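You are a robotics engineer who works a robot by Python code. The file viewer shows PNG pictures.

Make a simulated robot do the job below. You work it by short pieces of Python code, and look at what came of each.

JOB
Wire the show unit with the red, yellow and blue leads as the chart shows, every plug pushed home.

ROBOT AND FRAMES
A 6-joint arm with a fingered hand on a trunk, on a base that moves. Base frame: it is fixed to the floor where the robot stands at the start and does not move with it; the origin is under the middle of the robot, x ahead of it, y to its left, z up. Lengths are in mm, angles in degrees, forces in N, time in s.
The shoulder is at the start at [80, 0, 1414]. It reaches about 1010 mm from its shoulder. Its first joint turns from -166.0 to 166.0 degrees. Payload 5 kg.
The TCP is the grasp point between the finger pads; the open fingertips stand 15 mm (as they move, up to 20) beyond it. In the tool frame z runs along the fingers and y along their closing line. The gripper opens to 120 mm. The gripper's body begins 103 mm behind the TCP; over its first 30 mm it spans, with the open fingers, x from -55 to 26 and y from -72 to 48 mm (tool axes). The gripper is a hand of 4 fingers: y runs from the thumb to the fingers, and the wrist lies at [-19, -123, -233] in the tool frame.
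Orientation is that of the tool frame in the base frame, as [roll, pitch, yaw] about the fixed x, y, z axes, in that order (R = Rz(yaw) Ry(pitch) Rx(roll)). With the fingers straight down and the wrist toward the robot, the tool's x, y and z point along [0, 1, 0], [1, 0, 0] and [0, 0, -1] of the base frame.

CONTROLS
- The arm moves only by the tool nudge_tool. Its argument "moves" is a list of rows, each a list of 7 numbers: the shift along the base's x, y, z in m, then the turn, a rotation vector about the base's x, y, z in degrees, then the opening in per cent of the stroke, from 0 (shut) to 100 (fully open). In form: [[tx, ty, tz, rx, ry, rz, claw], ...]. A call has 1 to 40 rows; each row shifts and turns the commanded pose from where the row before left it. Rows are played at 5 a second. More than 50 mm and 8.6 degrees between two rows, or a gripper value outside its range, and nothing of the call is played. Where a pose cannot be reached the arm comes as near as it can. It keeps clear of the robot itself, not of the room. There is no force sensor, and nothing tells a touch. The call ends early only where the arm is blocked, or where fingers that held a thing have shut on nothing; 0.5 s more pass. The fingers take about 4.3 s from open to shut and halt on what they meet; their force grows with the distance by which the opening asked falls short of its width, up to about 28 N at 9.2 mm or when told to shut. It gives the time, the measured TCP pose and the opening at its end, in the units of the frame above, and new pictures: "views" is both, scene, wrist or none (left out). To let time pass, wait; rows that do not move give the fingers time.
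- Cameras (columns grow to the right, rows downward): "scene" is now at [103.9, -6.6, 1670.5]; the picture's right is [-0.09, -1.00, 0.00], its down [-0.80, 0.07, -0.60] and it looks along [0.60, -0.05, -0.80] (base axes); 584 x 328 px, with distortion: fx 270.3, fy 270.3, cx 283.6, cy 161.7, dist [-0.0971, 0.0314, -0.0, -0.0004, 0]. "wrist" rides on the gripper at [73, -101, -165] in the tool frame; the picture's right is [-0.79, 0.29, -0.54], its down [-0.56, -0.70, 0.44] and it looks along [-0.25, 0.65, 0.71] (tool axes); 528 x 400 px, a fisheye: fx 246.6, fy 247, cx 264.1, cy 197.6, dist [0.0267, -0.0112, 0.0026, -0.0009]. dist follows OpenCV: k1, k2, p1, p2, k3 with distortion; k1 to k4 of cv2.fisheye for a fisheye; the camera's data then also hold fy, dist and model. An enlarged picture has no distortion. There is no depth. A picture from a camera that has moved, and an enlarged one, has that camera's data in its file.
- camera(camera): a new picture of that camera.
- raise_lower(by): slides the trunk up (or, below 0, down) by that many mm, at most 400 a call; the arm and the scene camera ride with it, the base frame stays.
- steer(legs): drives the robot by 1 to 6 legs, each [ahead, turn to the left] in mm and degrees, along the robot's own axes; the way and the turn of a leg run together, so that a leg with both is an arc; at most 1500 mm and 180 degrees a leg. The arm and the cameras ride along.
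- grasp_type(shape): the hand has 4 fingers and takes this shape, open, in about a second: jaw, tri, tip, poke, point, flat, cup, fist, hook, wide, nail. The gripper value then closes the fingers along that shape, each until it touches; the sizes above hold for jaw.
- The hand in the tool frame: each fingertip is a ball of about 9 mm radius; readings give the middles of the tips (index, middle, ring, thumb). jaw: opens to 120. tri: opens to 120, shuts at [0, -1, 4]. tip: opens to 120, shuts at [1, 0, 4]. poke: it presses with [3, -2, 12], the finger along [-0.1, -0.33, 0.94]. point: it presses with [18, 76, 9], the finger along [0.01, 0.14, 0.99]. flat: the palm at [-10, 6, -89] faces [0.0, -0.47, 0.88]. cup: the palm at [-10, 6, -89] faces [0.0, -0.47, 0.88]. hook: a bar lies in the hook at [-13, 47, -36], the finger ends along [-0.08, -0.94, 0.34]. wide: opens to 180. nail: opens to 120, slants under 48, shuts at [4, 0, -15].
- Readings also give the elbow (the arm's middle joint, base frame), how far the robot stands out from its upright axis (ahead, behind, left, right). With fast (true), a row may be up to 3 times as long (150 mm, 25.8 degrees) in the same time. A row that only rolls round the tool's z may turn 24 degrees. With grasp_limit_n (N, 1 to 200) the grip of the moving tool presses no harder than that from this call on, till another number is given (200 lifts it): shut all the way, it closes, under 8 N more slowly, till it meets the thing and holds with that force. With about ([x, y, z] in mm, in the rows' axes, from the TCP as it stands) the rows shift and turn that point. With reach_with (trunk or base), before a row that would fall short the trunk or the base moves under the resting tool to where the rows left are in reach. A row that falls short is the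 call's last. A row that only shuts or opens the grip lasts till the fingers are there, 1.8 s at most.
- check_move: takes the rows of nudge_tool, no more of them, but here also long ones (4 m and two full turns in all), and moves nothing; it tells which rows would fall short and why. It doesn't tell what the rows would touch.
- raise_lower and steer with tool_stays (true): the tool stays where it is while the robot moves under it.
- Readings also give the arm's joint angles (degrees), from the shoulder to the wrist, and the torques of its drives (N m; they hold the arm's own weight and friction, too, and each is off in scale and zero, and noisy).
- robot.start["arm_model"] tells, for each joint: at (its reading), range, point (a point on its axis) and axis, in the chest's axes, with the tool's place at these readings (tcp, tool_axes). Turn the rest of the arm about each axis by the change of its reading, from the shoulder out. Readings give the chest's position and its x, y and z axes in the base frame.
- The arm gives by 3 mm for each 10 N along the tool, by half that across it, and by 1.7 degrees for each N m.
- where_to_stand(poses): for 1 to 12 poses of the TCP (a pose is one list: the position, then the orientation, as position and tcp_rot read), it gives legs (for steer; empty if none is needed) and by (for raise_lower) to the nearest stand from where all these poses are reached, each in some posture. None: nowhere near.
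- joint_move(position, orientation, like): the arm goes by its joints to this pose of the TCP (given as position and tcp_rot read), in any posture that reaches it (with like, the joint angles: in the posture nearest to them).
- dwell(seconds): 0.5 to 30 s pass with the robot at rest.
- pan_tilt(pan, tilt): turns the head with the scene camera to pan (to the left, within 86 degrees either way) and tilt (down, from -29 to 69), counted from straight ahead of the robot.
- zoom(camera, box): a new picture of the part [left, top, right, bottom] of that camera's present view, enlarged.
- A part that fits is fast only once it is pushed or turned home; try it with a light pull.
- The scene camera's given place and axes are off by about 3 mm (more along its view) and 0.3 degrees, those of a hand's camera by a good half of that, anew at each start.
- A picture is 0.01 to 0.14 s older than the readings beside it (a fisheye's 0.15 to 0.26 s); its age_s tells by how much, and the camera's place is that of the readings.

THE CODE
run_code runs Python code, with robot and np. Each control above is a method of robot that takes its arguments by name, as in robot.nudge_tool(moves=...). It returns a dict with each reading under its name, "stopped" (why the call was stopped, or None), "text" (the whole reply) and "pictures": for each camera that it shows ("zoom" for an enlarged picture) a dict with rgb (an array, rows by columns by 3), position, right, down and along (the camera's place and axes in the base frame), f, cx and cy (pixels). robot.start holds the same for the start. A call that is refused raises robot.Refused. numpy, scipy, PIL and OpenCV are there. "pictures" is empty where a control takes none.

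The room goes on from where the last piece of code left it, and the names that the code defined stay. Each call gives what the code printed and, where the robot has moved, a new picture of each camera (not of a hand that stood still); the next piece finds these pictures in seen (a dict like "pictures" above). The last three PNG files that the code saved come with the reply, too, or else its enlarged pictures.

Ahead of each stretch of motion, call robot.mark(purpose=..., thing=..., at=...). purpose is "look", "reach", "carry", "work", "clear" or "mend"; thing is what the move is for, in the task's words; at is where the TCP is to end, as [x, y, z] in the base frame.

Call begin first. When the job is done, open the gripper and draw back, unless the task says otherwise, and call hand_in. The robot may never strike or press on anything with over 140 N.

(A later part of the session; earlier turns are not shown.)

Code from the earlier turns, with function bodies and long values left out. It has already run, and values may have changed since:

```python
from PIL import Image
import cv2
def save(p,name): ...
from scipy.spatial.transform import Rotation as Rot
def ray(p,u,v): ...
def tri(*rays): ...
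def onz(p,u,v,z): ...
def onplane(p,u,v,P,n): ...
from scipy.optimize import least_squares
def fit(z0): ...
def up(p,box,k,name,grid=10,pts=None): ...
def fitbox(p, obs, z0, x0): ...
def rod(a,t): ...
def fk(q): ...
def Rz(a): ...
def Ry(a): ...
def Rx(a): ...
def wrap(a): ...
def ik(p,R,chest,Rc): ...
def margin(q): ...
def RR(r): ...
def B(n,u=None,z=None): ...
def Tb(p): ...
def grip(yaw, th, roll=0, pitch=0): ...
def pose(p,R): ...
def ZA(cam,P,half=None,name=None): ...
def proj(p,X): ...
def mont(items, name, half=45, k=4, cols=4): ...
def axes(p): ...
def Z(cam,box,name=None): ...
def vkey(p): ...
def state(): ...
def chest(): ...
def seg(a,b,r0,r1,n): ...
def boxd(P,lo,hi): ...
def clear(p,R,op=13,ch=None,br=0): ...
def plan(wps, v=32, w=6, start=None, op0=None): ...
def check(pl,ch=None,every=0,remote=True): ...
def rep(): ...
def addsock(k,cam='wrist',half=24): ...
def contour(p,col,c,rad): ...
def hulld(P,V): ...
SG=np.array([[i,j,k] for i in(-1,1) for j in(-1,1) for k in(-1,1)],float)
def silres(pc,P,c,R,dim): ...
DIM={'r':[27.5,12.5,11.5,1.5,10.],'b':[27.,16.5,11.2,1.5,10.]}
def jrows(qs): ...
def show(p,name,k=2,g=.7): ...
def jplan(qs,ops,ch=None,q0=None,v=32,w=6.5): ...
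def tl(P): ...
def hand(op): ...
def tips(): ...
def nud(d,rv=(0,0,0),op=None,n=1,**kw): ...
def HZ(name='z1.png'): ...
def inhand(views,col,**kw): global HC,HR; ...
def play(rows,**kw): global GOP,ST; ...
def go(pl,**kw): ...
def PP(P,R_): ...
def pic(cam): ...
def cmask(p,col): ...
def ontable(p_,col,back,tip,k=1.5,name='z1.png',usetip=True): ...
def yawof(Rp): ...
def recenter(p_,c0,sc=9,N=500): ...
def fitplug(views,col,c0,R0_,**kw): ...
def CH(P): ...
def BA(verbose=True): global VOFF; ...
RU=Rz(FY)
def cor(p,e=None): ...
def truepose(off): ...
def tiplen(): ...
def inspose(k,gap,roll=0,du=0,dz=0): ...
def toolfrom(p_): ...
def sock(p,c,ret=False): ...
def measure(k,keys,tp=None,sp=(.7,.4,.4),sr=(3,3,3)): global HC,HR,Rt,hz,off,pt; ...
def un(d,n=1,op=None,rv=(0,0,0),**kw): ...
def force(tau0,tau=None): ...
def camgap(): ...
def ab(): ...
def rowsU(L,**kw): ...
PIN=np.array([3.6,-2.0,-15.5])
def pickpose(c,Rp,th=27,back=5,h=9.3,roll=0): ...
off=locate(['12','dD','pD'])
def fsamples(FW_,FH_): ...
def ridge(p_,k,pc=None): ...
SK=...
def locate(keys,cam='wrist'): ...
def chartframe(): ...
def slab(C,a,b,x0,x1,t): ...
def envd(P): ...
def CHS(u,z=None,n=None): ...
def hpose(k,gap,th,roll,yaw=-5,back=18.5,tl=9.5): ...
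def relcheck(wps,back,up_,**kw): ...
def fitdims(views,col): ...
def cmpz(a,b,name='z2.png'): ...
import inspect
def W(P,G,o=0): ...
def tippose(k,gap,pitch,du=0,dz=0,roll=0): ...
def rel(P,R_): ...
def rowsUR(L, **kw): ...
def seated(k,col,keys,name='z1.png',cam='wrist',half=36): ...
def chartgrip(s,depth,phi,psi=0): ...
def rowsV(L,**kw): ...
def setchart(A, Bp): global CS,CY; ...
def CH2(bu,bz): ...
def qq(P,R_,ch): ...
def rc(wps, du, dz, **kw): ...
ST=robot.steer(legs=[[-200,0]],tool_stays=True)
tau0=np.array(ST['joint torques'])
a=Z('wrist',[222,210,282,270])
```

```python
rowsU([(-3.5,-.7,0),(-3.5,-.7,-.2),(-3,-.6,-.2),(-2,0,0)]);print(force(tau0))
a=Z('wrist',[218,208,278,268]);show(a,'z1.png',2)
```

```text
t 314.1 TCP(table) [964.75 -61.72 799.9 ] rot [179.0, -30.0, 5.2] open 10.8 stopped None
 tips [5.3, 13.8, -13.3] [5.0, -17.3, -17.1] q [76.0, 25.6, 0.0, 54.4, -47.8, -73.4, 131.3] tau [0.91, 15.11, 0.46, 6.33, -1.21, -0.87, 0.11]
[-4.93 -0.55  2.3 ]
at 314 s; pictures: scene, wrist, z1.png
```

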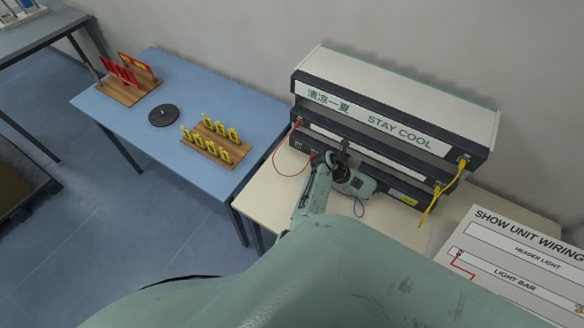

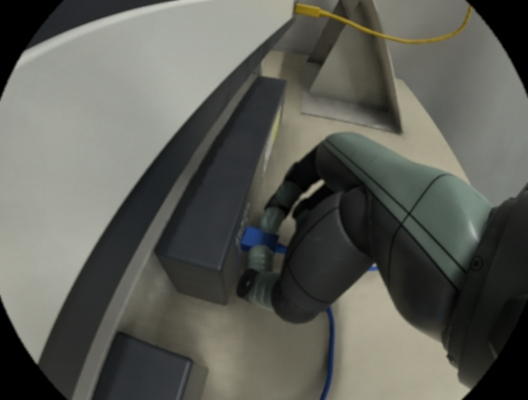

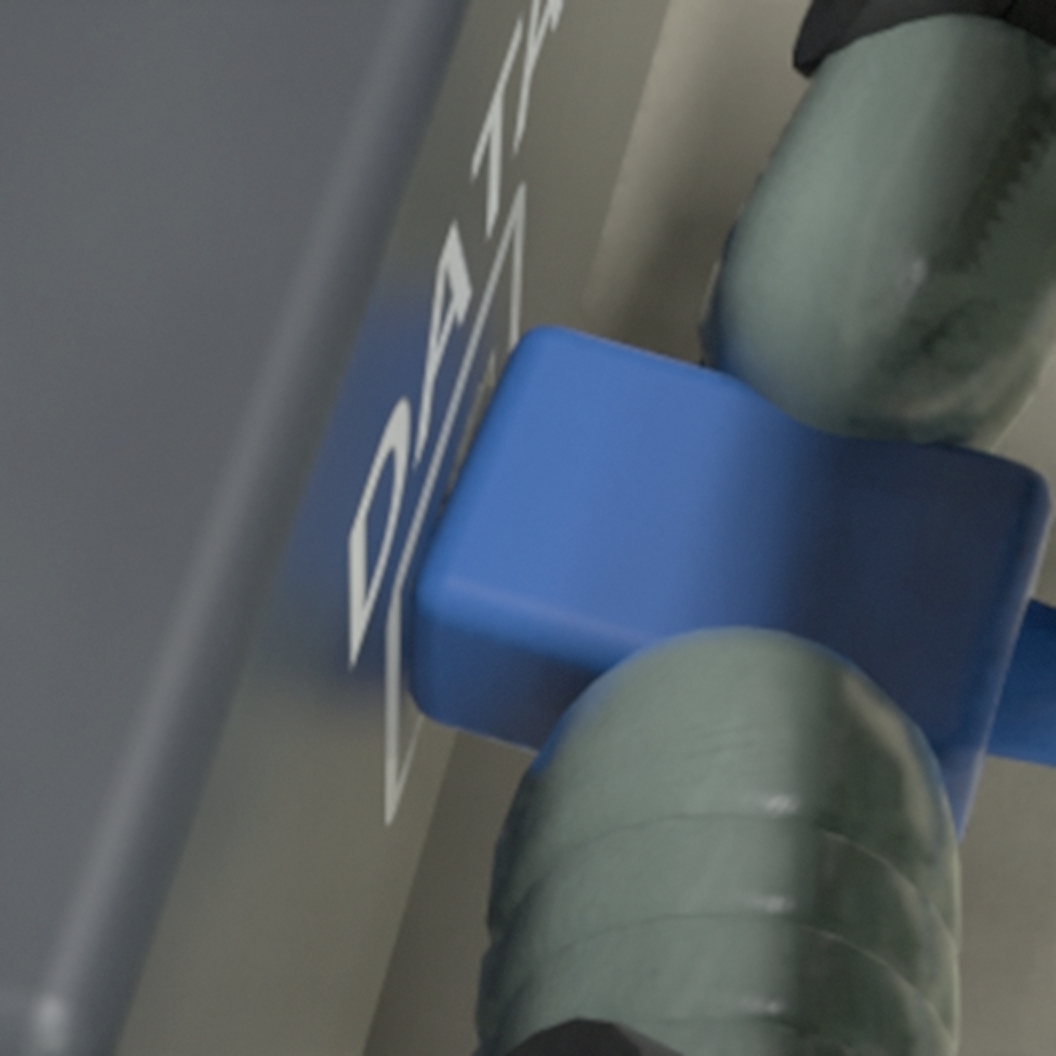

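```python
rowsU([(4,0,0),(4,.5,0),(3,.5,0)]);print(force(tau0))
a=Z('wrist',[222,210,282,270]);show(a,'z2.png',1.5)
rowsU([(-2.5,-1,0),(-2,-1,0)]);print(force(tau0))
a=Z('wrist',[222,210,282,270]);show(a,'z1.png',1.5)
```

```text
t 314.9 TCP(table) [968.66 -64.11 799.2 ] rot [178.9, -29.7, 5.1] open 11.6 stopped None
 tips [5.3, 13.8, -13.3] [3.5, -18.9, -17.1] q [76.1, 26.9, 0.0, 51.9, -48.0, -72.9, 132.0] tau [-0.24, 21.61, 0.97, 9.82, -1.76, 3.98, 0.54]
[18.79 -0.24 -5.84]
t 315.5 TCP(table) [968.51 -64.38 799.3 ] rot [178.9, -29.9, 5.2] open 11.3 stopped None
 tips [5.3, 13.8, -13.3] [3.5, -18.9, -17.1] q [76.2, 26.4, 0.0, 53.0, -47.9, -72.9, 131.7] tau [1.28, 18.25, 0.19, 8.6, -1.66, 1.46, 0.37]
[ 7.25 -1.61 -1.53]
at 315 s; pictures: scene, wrist, z2.png, z1.png
```

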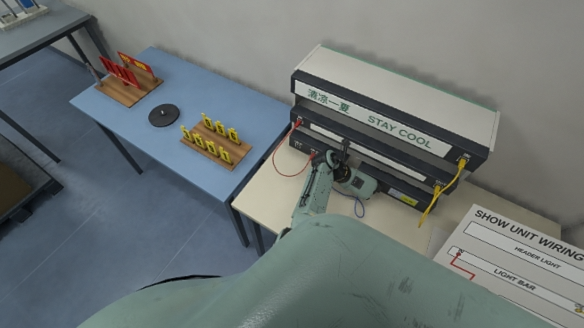

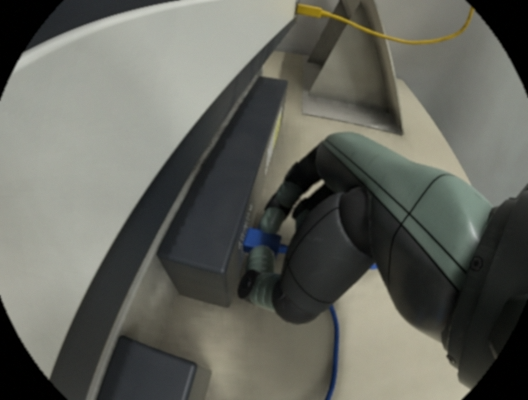

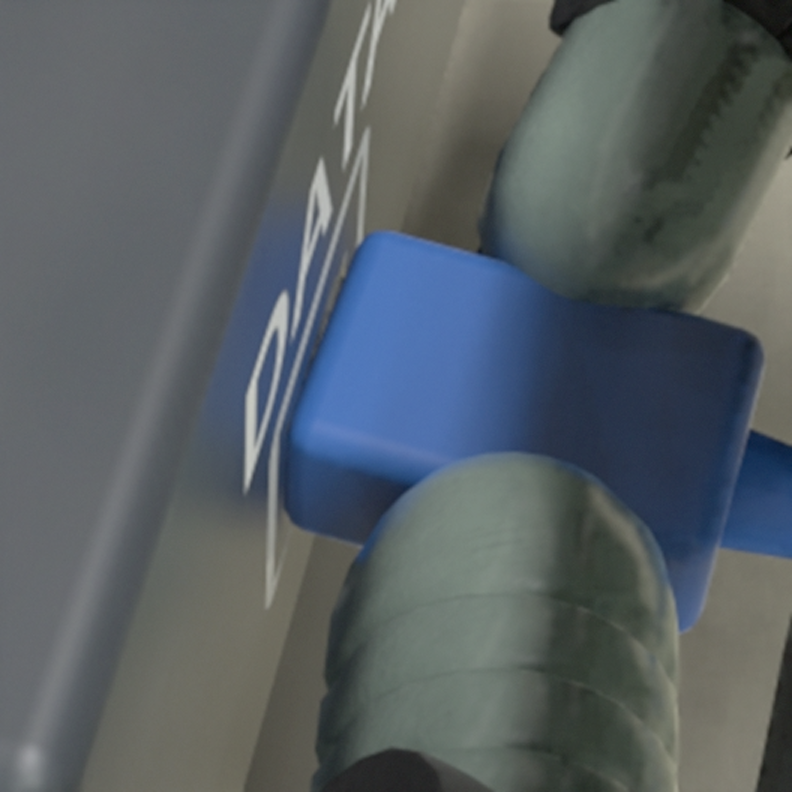

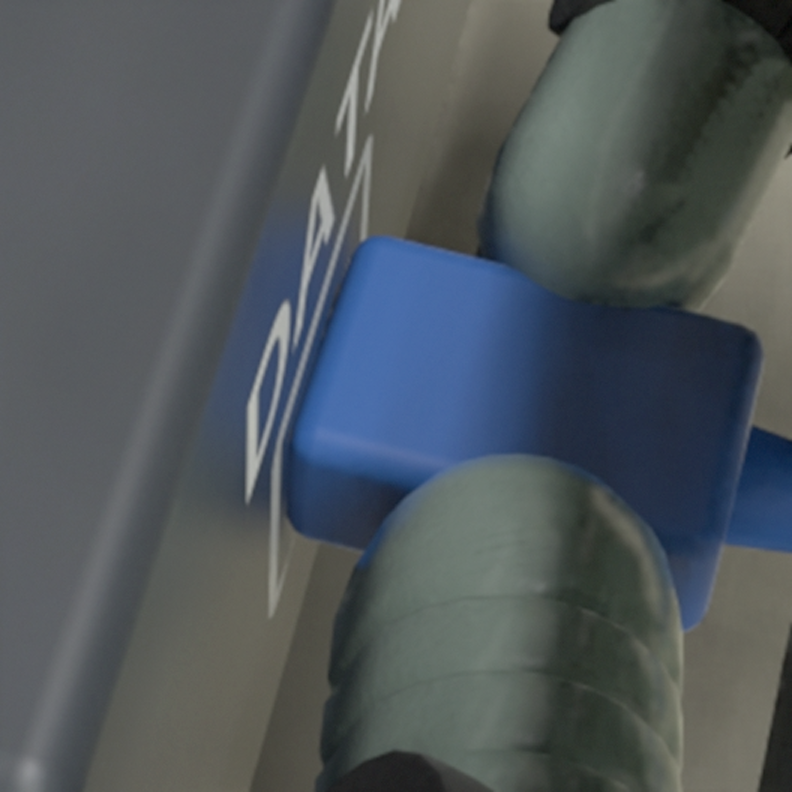

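```python
robot.mark(purpose='clear',thing='blue plug in the price strip DATA socket',at=(state()[0]+RU@np.array([-24,0,33])).tolist())
rowsU([(-1,0,0,0),(0,0,0,23),(-3,.7,6,23),(-7,0,12,23),(-10,0,10,23),(-6,0,5,23)])
a2_=ZA('wrist',SK['pD']-RU[:,0]*10,36);show(a2_,'z1.png',2)
a=ZA('wrist',SK['OUT']-RU[:,0]*10,24);show(a,'z2.png',1.5)
p=pic('wrist');show(p,'w.png',2)
```

```text
t 317.8 TCP(table) [941.98 -61.98 833.2 ] rot [179.0, -29.8, 5.2] open 28.6 stopped None
 tips [3.0, 23.6, -15.0] [2.8, -24.5, -17.1] q [75.5, 20.5, 0.0, 68.1, -46.3, -79.8, 125.2] tau [-0.23, 14.42, 0.73, 6.68, -1.21, 0.24, 0.16]
at 318 s; pictures: scene, wrist, z1.png, z2.png, w.png
```

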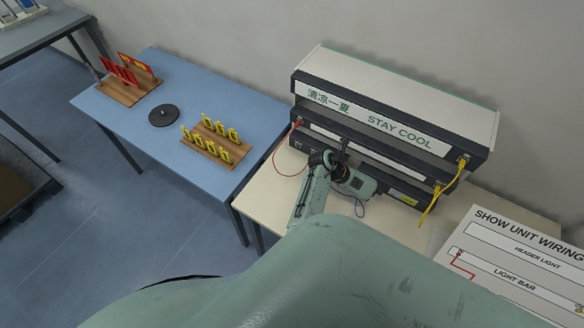

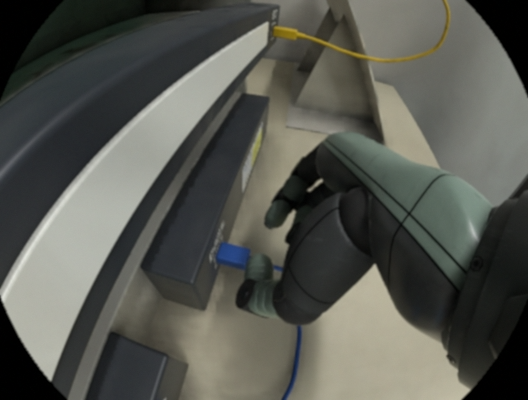

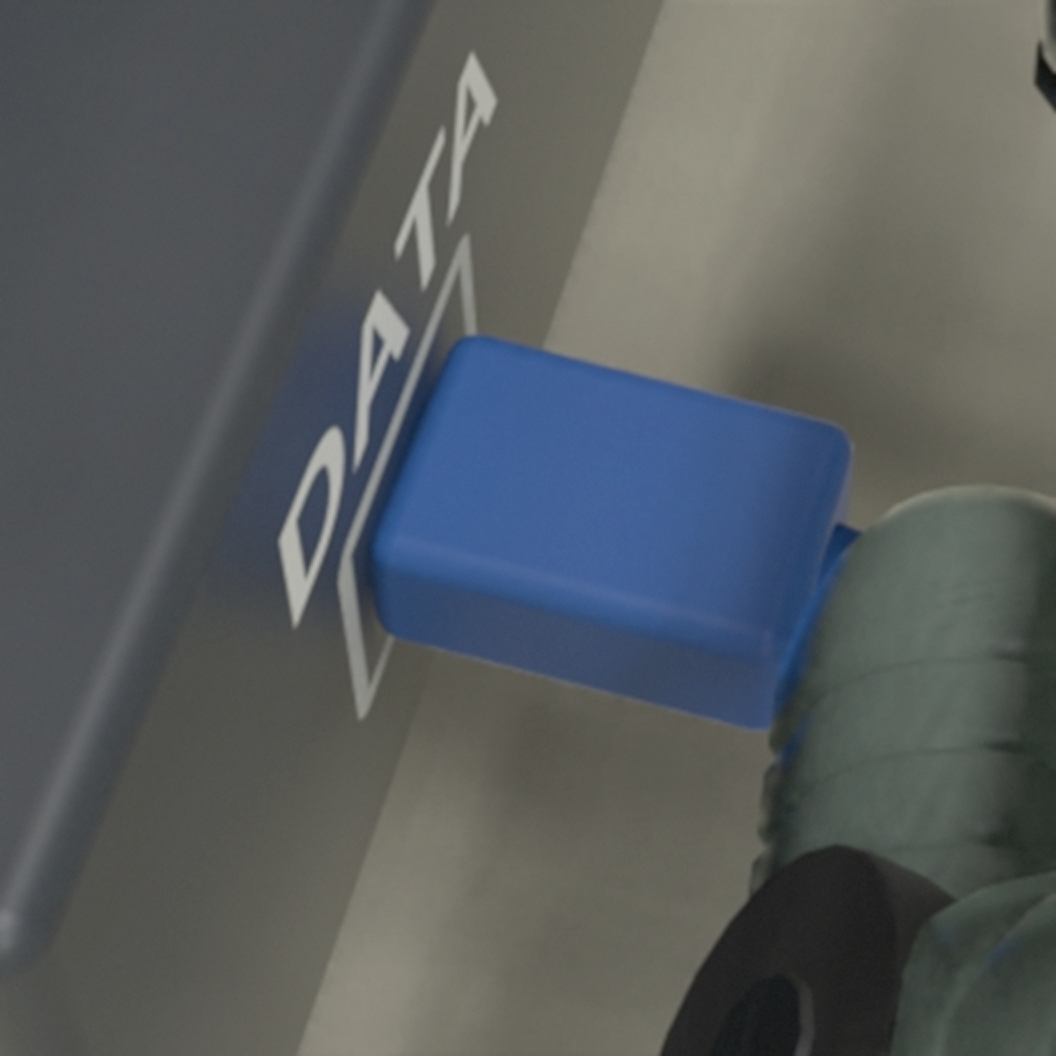

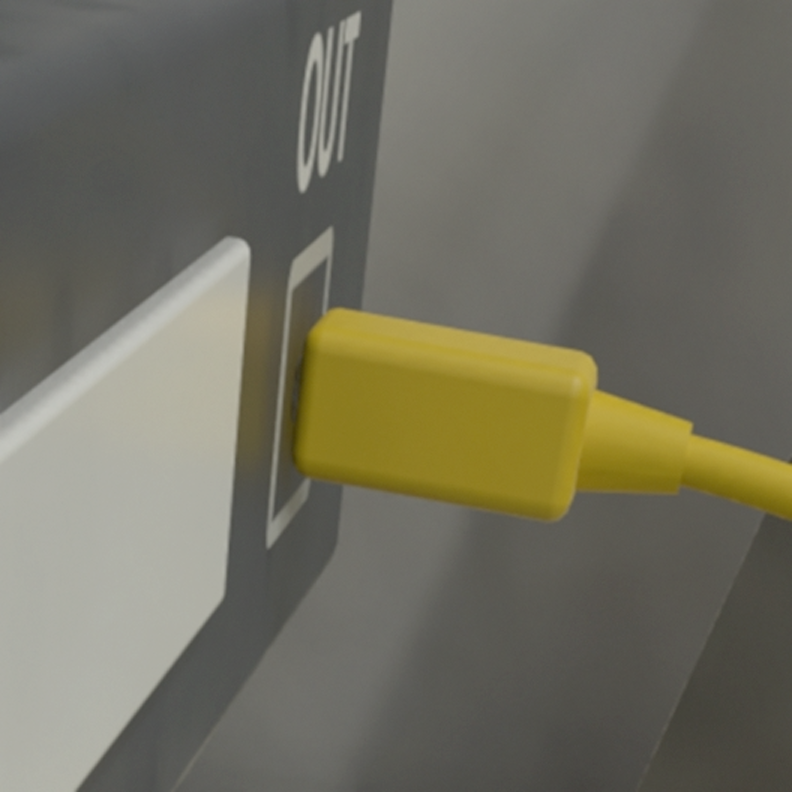

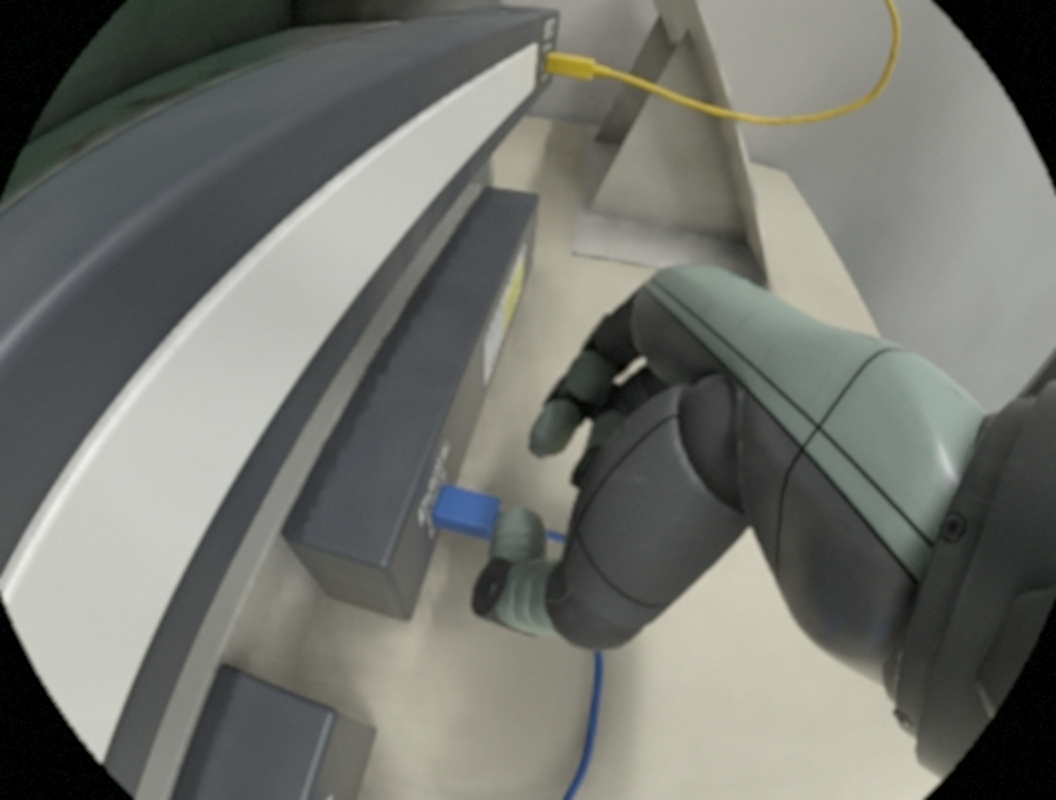

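```python
PC={'24':'r','IN':'r','dD':'b','pD':'b','OUT':'y','hIN':'y'}
def gapfit(k,cam,keys=None,half=None):
    import io,contextlib
    col=PC[k];dim=np.array(DIM[col],float);L=dim[0]/2
    with contextlib.redirect_stdout(io.StringIO()): o_=locate(keys or [k],cam)
    a=ZA(cam,SK[k]-RU[:,0]*12,half or (34 if cam=='wrist' else 24));a['off']=o_
    q=recenter(a,SK[k]-RU[:,0]*12,8,440);pc=cor(q);sc=8
    c0=SK[k]-RU[:,0]*L;P=contour(q,col,proj(pc,c0)[0],20*sc)
    f0,f1=proj(pc,SK[k])[0],proj(pc,SK[k]-RU[:,0]*2*L)[0];d=(f1-f0)/np.linalg.norm(f1-f0)
    t=(P-f0)@d/np.linalg.norm(f1-f0);lat=np.abs((P-f0)@[-d[1],d[0]])/sc
    P=P[(t>.25)&(lat>4.4)]
    def un(x):
        R=RU@Rot.from_rotvec(x[3:6],degrees=True).as_matrix();return SK[k]+RU@x[:3]-R[:,0]*L,R,dim+np.array([1,1,1,0,0])*x[6]*2
    def res(x,kk):
        e=silres(pc,P,*un(x));return np.r_[x/np.array([3,.25,.25,5,2,2,.1]),e/np.sqrt(1+(e/kk)**2)/.08*np.sqrt(25/len(P))]
    x=np.zeros(7)
    for kk in(1.5,.6,.2): s=least_squares(res,x,args=(kk,));x=s.x
    sd=np.sqrt(np.diag(np.linalg.inv(s.jac.T@s.jac)))
    print(k,cam,'gap %.2f +- %.2f'%(-x[0],sd[0]),'uz',x[1:3].round(2),'rpy',x[3:6].round(1),'grow',x[6].round(2))
    im=(255*(q['rgb']/255.)**.7).astype(np.uint8).copy();V=proj(pc,(SG*dim[:3]/2)@RU.T+c0)
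    for a_ in range(8):
        for b_ in range(a_):
            if abs(SG[a_]-SG[b_]).sum()==2: cv2.line(im,tuple(V[a_].round().astype(int).tolist()),tuple(V[b_].round().astype(int).tolist()),(255,255,255),1)
    for p_,e in zip(P,silres(pc,P,*un(x))): cv2.circle(im,tuple(p_.round().astype(int).tolist()),1,(0,255,0) if abs(e)<.25 else (255,0,255),-1)
    return im
T=[gapfit('pD','wrist'),gapfit('OUT','wrist'),gapfit('OUT','scene'),gapfit('hIN','scene'),gapfit('IN','scene')]
T.append(np.zeros_like(T[0]))
Image.fromarray(np.vstack([np.hstack(T[:3]),np.hstack(T[3:])])).save('z1.png')
```

```text
pD wrist gap 0.15 +- 0.10 uz [ 0.11 -0.03] rpy [ 0.4 -0.7 -1.6] grow 0.1
OUT wrist gap 0.95 +- 0.14 uz [ 0.02 -0.11] rpy [-0.3 -1.7 -0.2] grow 0.01
OUT scene gap 1.65 +- 0.67 uz [-0.16  0.04] rpy [ 2.8 -0.   0.9] grow 0.05
hIN scene gap 0.84 +- 0.81 uz [0. 0.] rpy [ 2.   0.4 -0.5] grow 0.14
IN scene gap 0.75 +- 0.65 uz [-0.16 -0.07] rpy [6.2 1.6 0.1] grow 0.11
at 318 s; pictures: z1.png
```

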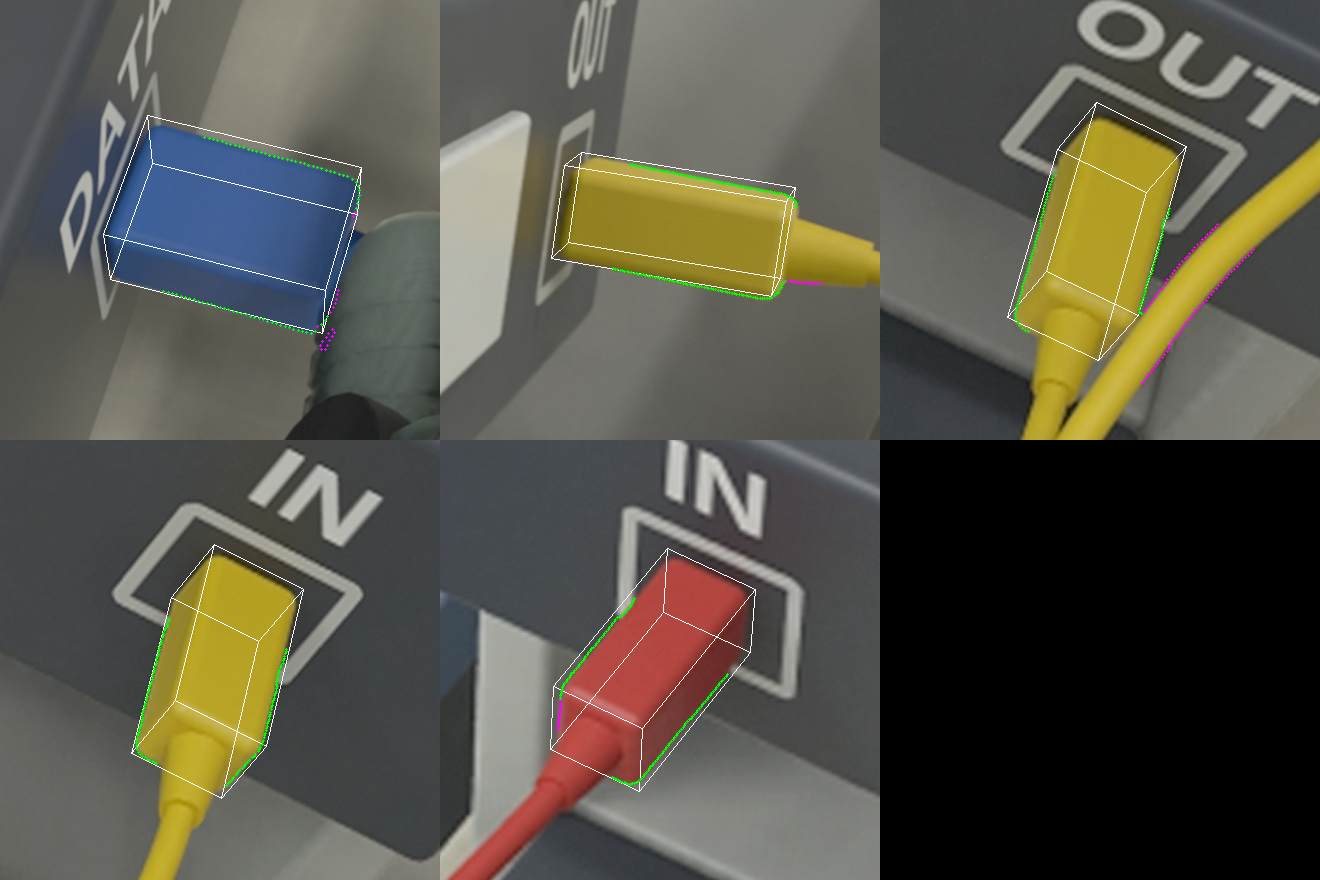

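```python
def contour2(q,col,c,rad):
    im=cv2.resize(cv2.GaussianBlur(q['rgb'].astype(np.float32),(0,0),.8),None,fx=3,fy=3,interpolation=cv2.INTER_CUBIC)
    f={'r':im[...,0]-im[...,1],'y':im[...,1]-im[...,2],'b':im[...,2]-im[...,0]}[col]
    x,y=(np.array(c)*3).astype(int);lev=np.median(f[y-60:y+60,x-60:x+60])
    cs,_=cv2.findContours((f>lev*.5).astype(np.uint8),cv2.RETR_EXTERNAL,cv2.CHAIN_APPROX_NONE)
    P=np.vstack([k[:,0] for k in cs if cv2.contourArea(k)>300]);P=(P+.5)/3-.5
    P=P[np.linalg.norm(P-c,axis=1)<rad];return P[::max(1,len(P)//300)]
src=inspect.getsource(gapfit).replace('contour(q','contour2(q').replace('P=P[(t>.25)&(lat>4.4)]','P=P[(t<.6)|(lat>4.4)]')
exec(src)
def gaps(L):
    T=[gapfit(*l) for l in L]
    while len(T)%3: T.append(np.zeros_like(T[0]))
    Image.fromarray(np.vstack([np.hstack(T[i:i+3]) for i in range(0,len(T),3)])).save('z1.png')
gaps([('pD','wrist'),('OUT','wrist'),('OUT','scene'),('hIN','scene'),('IN','scene')])
```

```text
pD wrist gap 0.05 +- 0.08 uz [0.02 0.  ] rpy [ 0.7  0.4 -2.3] grow -0.0
OUT wrist gap 0.81 +- 0.07 uz [0.02 0.02] rpy [ 1.7 -1.9  1.1] grow 0.13
OUT scene gap 0.63 +- 0.27 uz [-0.26  0.07] rpy [-1.6 -2.1  0.9] grow 0.02
hIN scene gap -0.05 +- 0.28 uz [-0.06  0.02] rpy [-0.2 -1.6  0. ] grow -0.0
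IN scene gap -0.54 +- 0.25 uz [-0.24 -0.1 ] rpy [ 1.3 -0.7 -0.3] grow -0.01
at 318 s; pictures: z1.png
```

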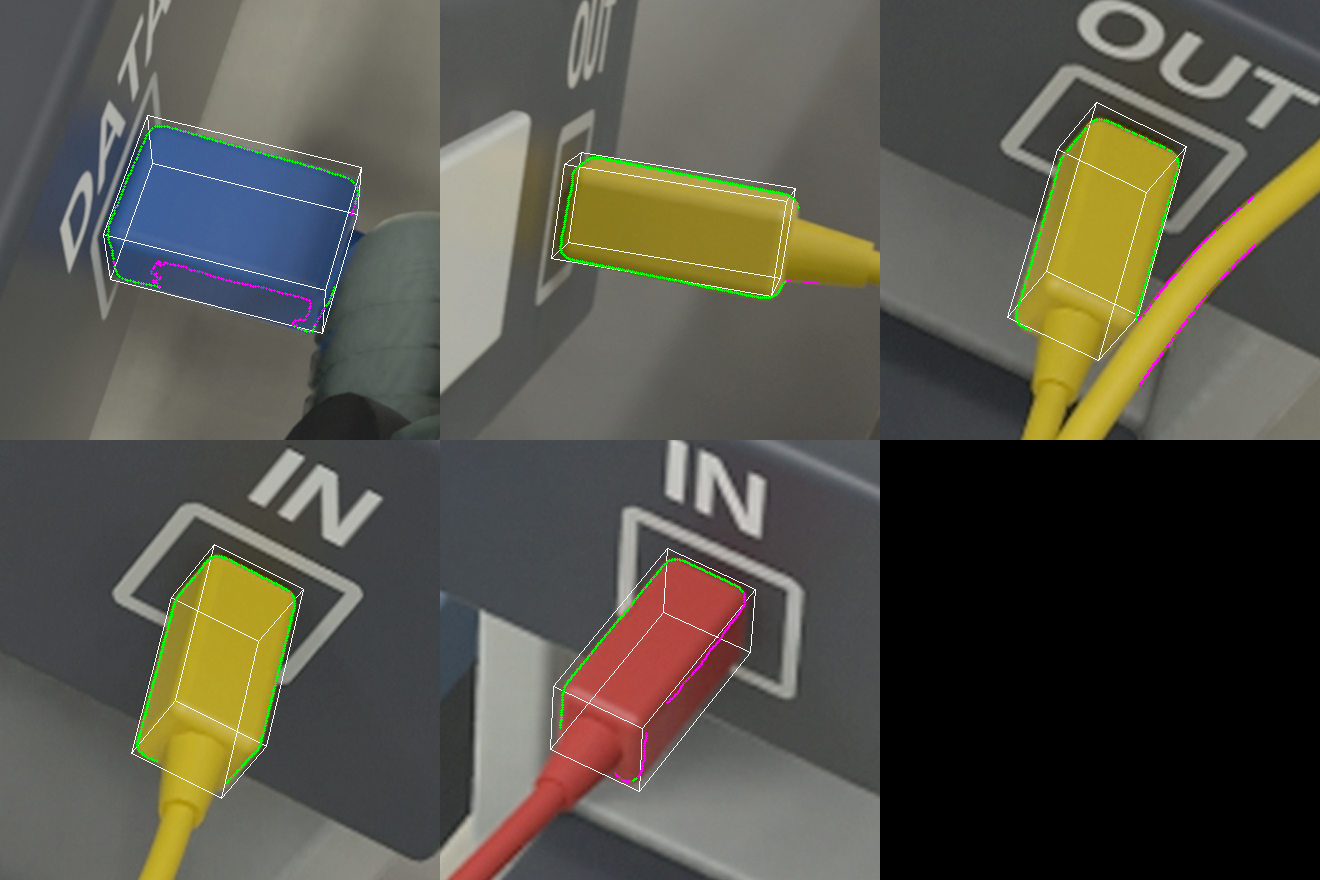

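```python
p=pic('wrist');ps=Z('scene',[400,140,500,240]);show(ps,'z1.png',2)
for q in [(300,35),(330,45),(360,57),(390,61),(420,56),(440,45),(448,22),(445,1)]:
    print(q,Tb(onplane(cor(p),*q,SK['OUT'],RU[:,1])).round())
print(ps['rgb'].shape)
m=cmask(ps,'y')[1::3,1::3];print(m.sum())
```

```text
(300, 35) [ 945. -269.  959.]
(330, 45) [ 908. -268.  954.]
(360, 57) [ 870. -268.  948.]
(390, 61) [ 832. -267.  954.]
(420, 56) [ 797. -266.  973.]
(440, 45) [ 776. -266.  996.]
(448, 22) [ 775. -266. 1028.]
(445, 1) [ 787. -266. 1051.]
(327, 584, 3)
4168
at 318 s; pictures: z1.png
```

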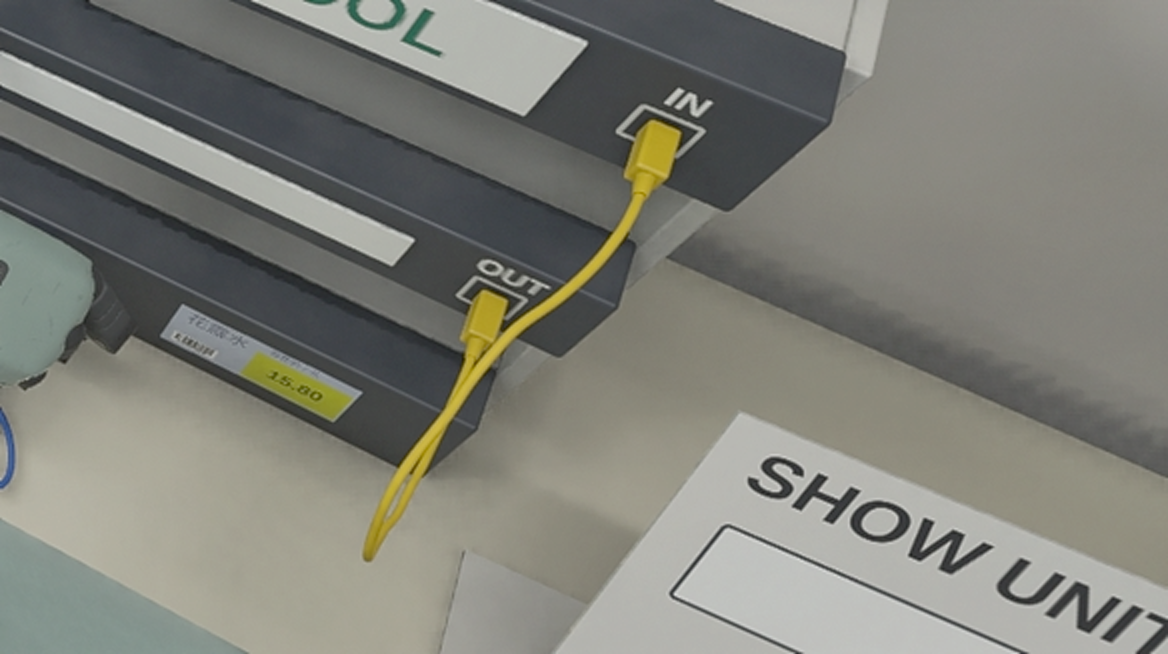

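```python
def repose(k,back=6.5,h=2,th=30,yaw=-5,roll=0):
    R_=RU@Rx(roll)@Rz(yaw)@Ry(-th)@np.diag([1,-1,-1.]);return SK[k]+RU@np.array([-.7-13.8-back,0,h])-R_@PIN,R_
Pd,Rd=repose('dD')
robot.mark(purpose='reach',thing='blue plug in the driver DATA socket, to press it home',at=Pd.tolist())
go(plan([(Pd+RU@np.array([-16,0,28]),Rd,24)],v=26,w=4))
gaps([('dD','wrist'),('24','wrist'),('pD','wrist')])
b=Z('scene',[290,150,430,230]);show(b,'s.png',2)
```

```text
8 rows; joint margin 30.9 {'chart': (235.7, 'index', 0), 'unit': (23.4, 'tips', 7), 'table': (47.3, 'tips', 7), 'blue': (187.3, 'wrist', 7), 'wall': (700.6, 'index', 0)}
t 319.8 TCP(table) [951.49  83.89 825.6 ] rot [-180.0, -30.3, 4.7] open 28.9 stopped None
 tips [3.0, 23.6, -15.0] [2.8, -24.5, -17.1] q [61.7, 31.7, 0.0, 48.7, -46.8, -83.3, 141.2] tau [0.8, 16.03, 0.82, 7.1, -1.11, -0.13, 0.09]
dD wrist gap 0.54 +- 0.11 uz [-0.17  0.07] rpy [-2.3 -1.7  1.3] grow -0.03
24 wrist gap -0.14 +- 0.14 uz [-0.03 -0.02] rpy [-3.6  1.6 -1.5] grow -0.22
pD wrist gap 0.16 +- 0.06 uz [-0.15  0.21] rpy [ 6.9 -0.5 -1.5] grow 0.03
at 320 s; pictures: scene, wrist, z1.png, s.png
```

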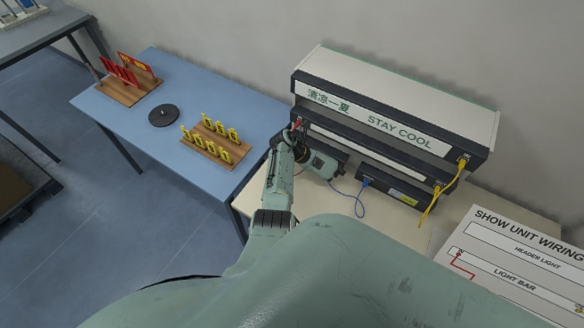

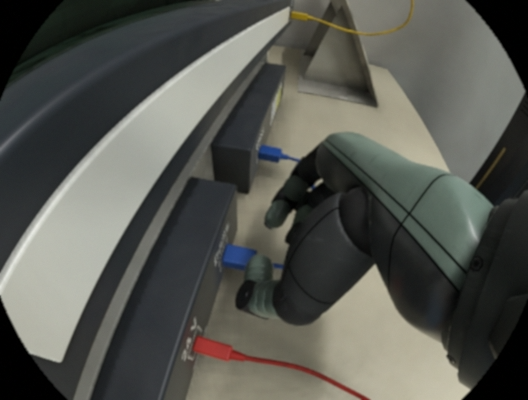

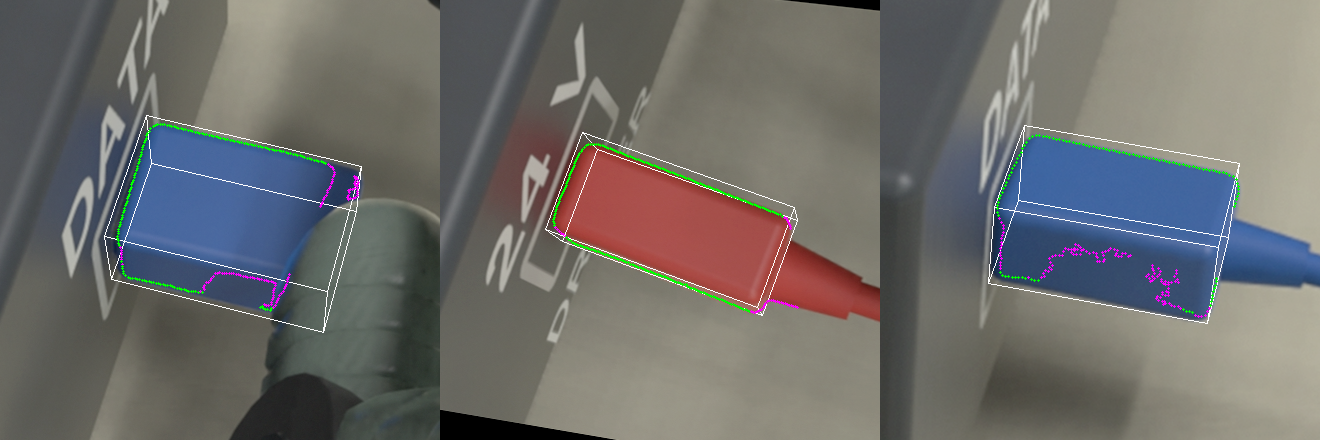

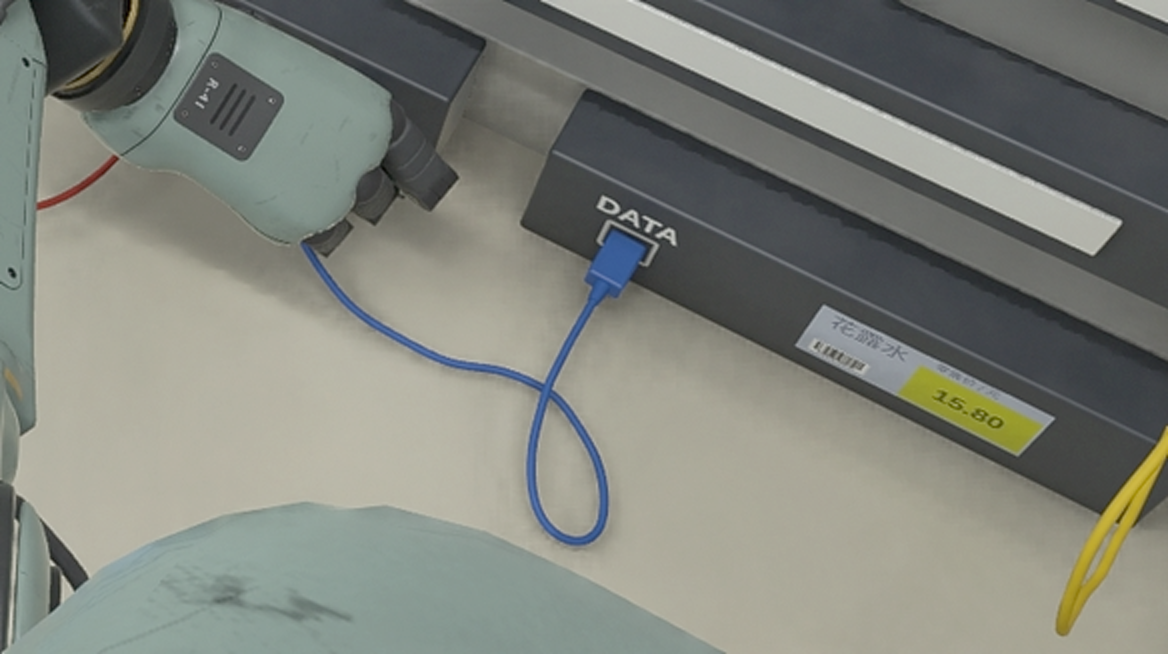

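```python
go(plan([(Pd+RU@np.array([-3,0,12]),Rd,24),(Pd,Rd,24)],v=9,w=3))
off=locate(['dD','24','pD']);a=Z('wrist',[205,190,305,290]);a['off']=off;show(a,'z1.png',1.5)
pt,Rt=toolfrom(a);print('pinch-socket',((pt+Rt@PIN-SK['dD'])@RU).round(1),camgap())
```

```text
6 rows; joint margin 23.1 {'chart': (358.1, 'index', 5), 'unit': (7.4, 'tips', 5), 'table': (19.3, 'tips', 5), 'blue': (170.1, 'wrist', 5), 'wall': (824.6, 'arm', 0)}
t 321.3 TCP(table) [966.65  82.77 796.6 ] rot [179.9, -30.3, 5.5] open 28.9 stopped None
 tips [3.0, 23.6, -15.0] [2.8, -24.5, -17.1] q [62.5, 38.1, 0.0, 31.8, -48.4, -75.4, 148.2] tau [1.12, 17.4, 0.64, 6.64, -1.11, -0.51, 0.03]
[('dD', 42, 0.25), ('24', 49, 0.18), ('pD', 27, 0.24)] view off [-0.37 -0.7   0.02 -0.17  0.25  0.21] sd [0.18 0.25 0.09]
pinch-socket [-18.4  -1.9   2.7] 26.056046733856693
at 321 s; pictures: scene, wrist, z1.png
```

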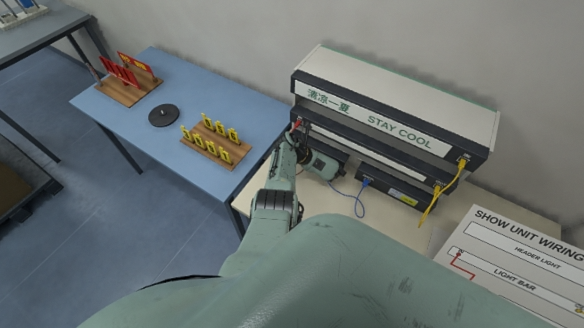

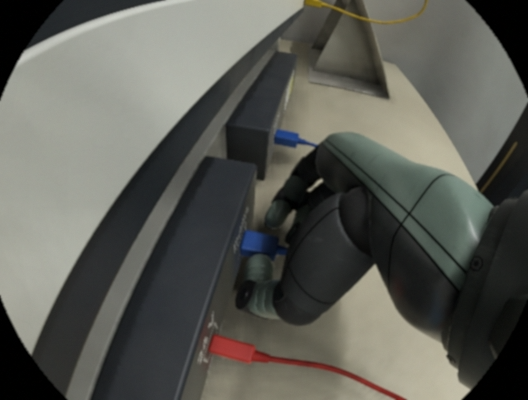

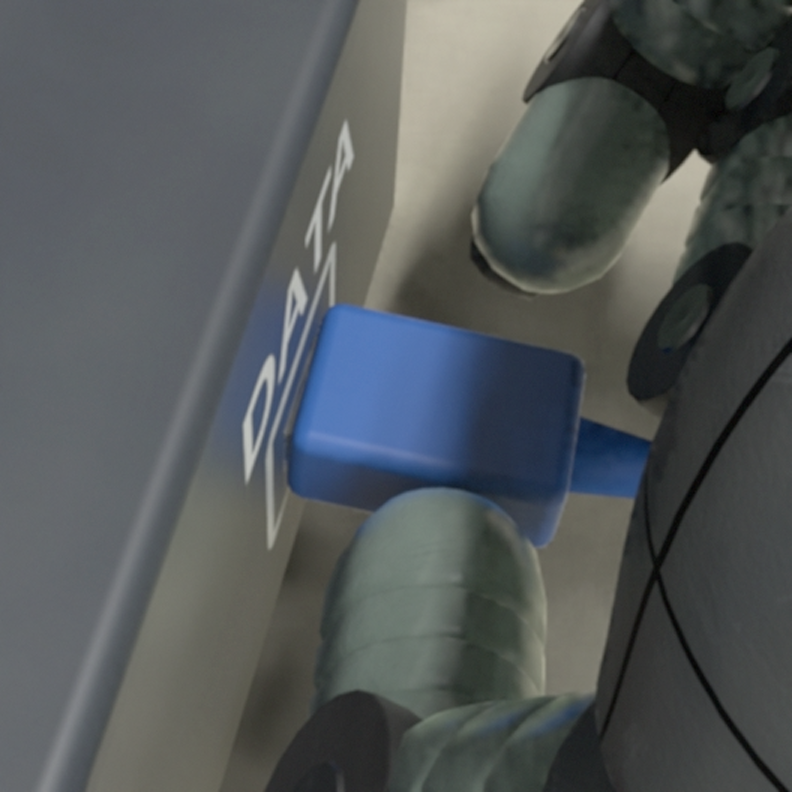

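```python
tau0=np.array(ST['joint torques'])
robot.mark(purpose='work',thing='blue plug pressed home in the driver DATA socket',at=(Pd+RU[:,0]*2).tolist())
rowsU([(-3,1.7,-.5,24),(0,0,0,0),(0,0,0,0),(3,.7,.3,0),(3,.7,.3,0),(2,.3,0,0)],grasp_limit_n=23);print(force(tau0))
a=Z('wrist',[222,210,282,270]);show(a,'z1.png',2)
```

```text
t 323.9 TCP(table) [967.37  85.39 796.1 ] rot [-179.9, -30.3, 5.2] open 11.1 stopped None
 tips [5.7, 13.5, -13.2] [0.8, -17.9, -18.6] q [62.3, 39.7, 0.0, 28.3, -48.7, -74.4, 149.8] tau [1.63, 23.89, 0.54, 9.06, -2.57, 2.46, 0.48]
[15.16  1.43 -3.07]
at 324 s; pictures: scene, wrist, z1.png
```

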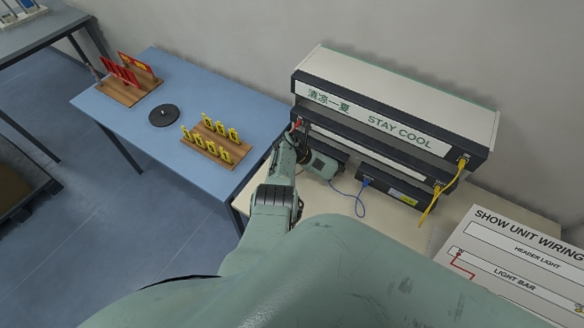

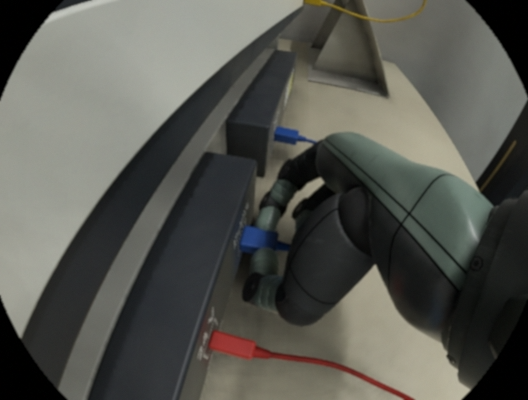

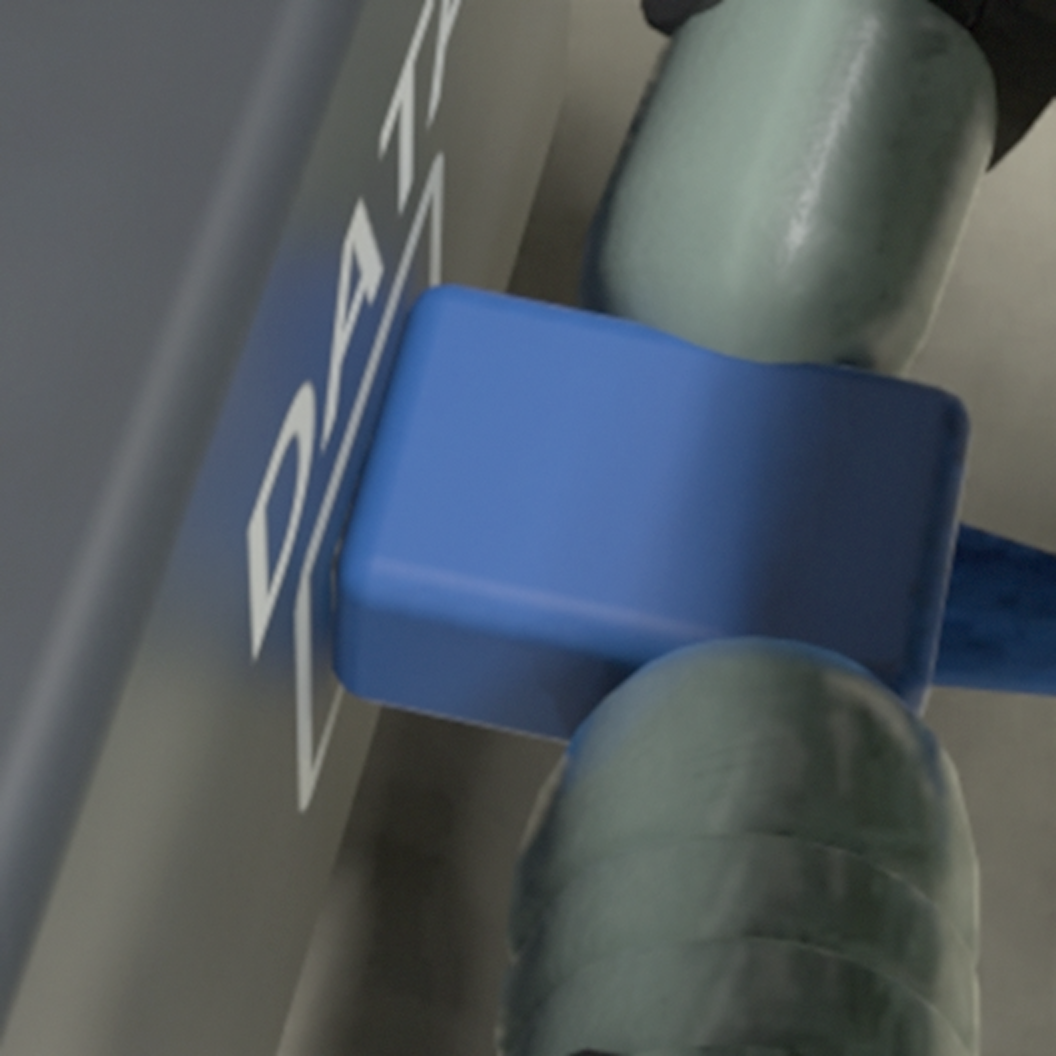

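```python
rowsU([(1,1.5,.4),(.5,.8,.3)]);print(force(tau0))
a=Z('wrist',[222,210,282,270]);show(a,'z2.png',1.5)
rowsU([(-2.5,-.3,0),(-2,-.3,0)]);print(force(tau0))
a=Z('wrist',[222,210,282,270]);show(a,'z1.png',1.5)
```

```text
t 324.8 TCP(table) [970.22  86.46 796.7 ] rot [179.7, -30.0, 5.5] open 10.4 stopped None
 tips [5.0, 12.4, -14.7] [0.1, -18.2, -17.4] q [62.3, 41.1, 0.0, 25.7, -49.0, -73.8, 150.3] tau [-0.07, 21.71, 0.7, 8.62, -1.69, 2.03, 0.26]
[10.55  3.51 -3.42]
t 325.5 TCP(table) [969.45  85.08 796.9 ] rot [179.8, -30.0, 5.7] open 10.4 stopped None
 tips [5.0, 12.4, -14.7] [1.3, -17.4, -18.0] q [62.3, 39.6, 0.0, 28.9, -48.7, -74.7, 149.0] tau [-1.07, 20.16, 0.82, 6.25, -1.18, 0.19, 0.12]
[0.86 3.04 1.12]
at 325 s; pictures: scene, wrist, z2.png, z1.png
```

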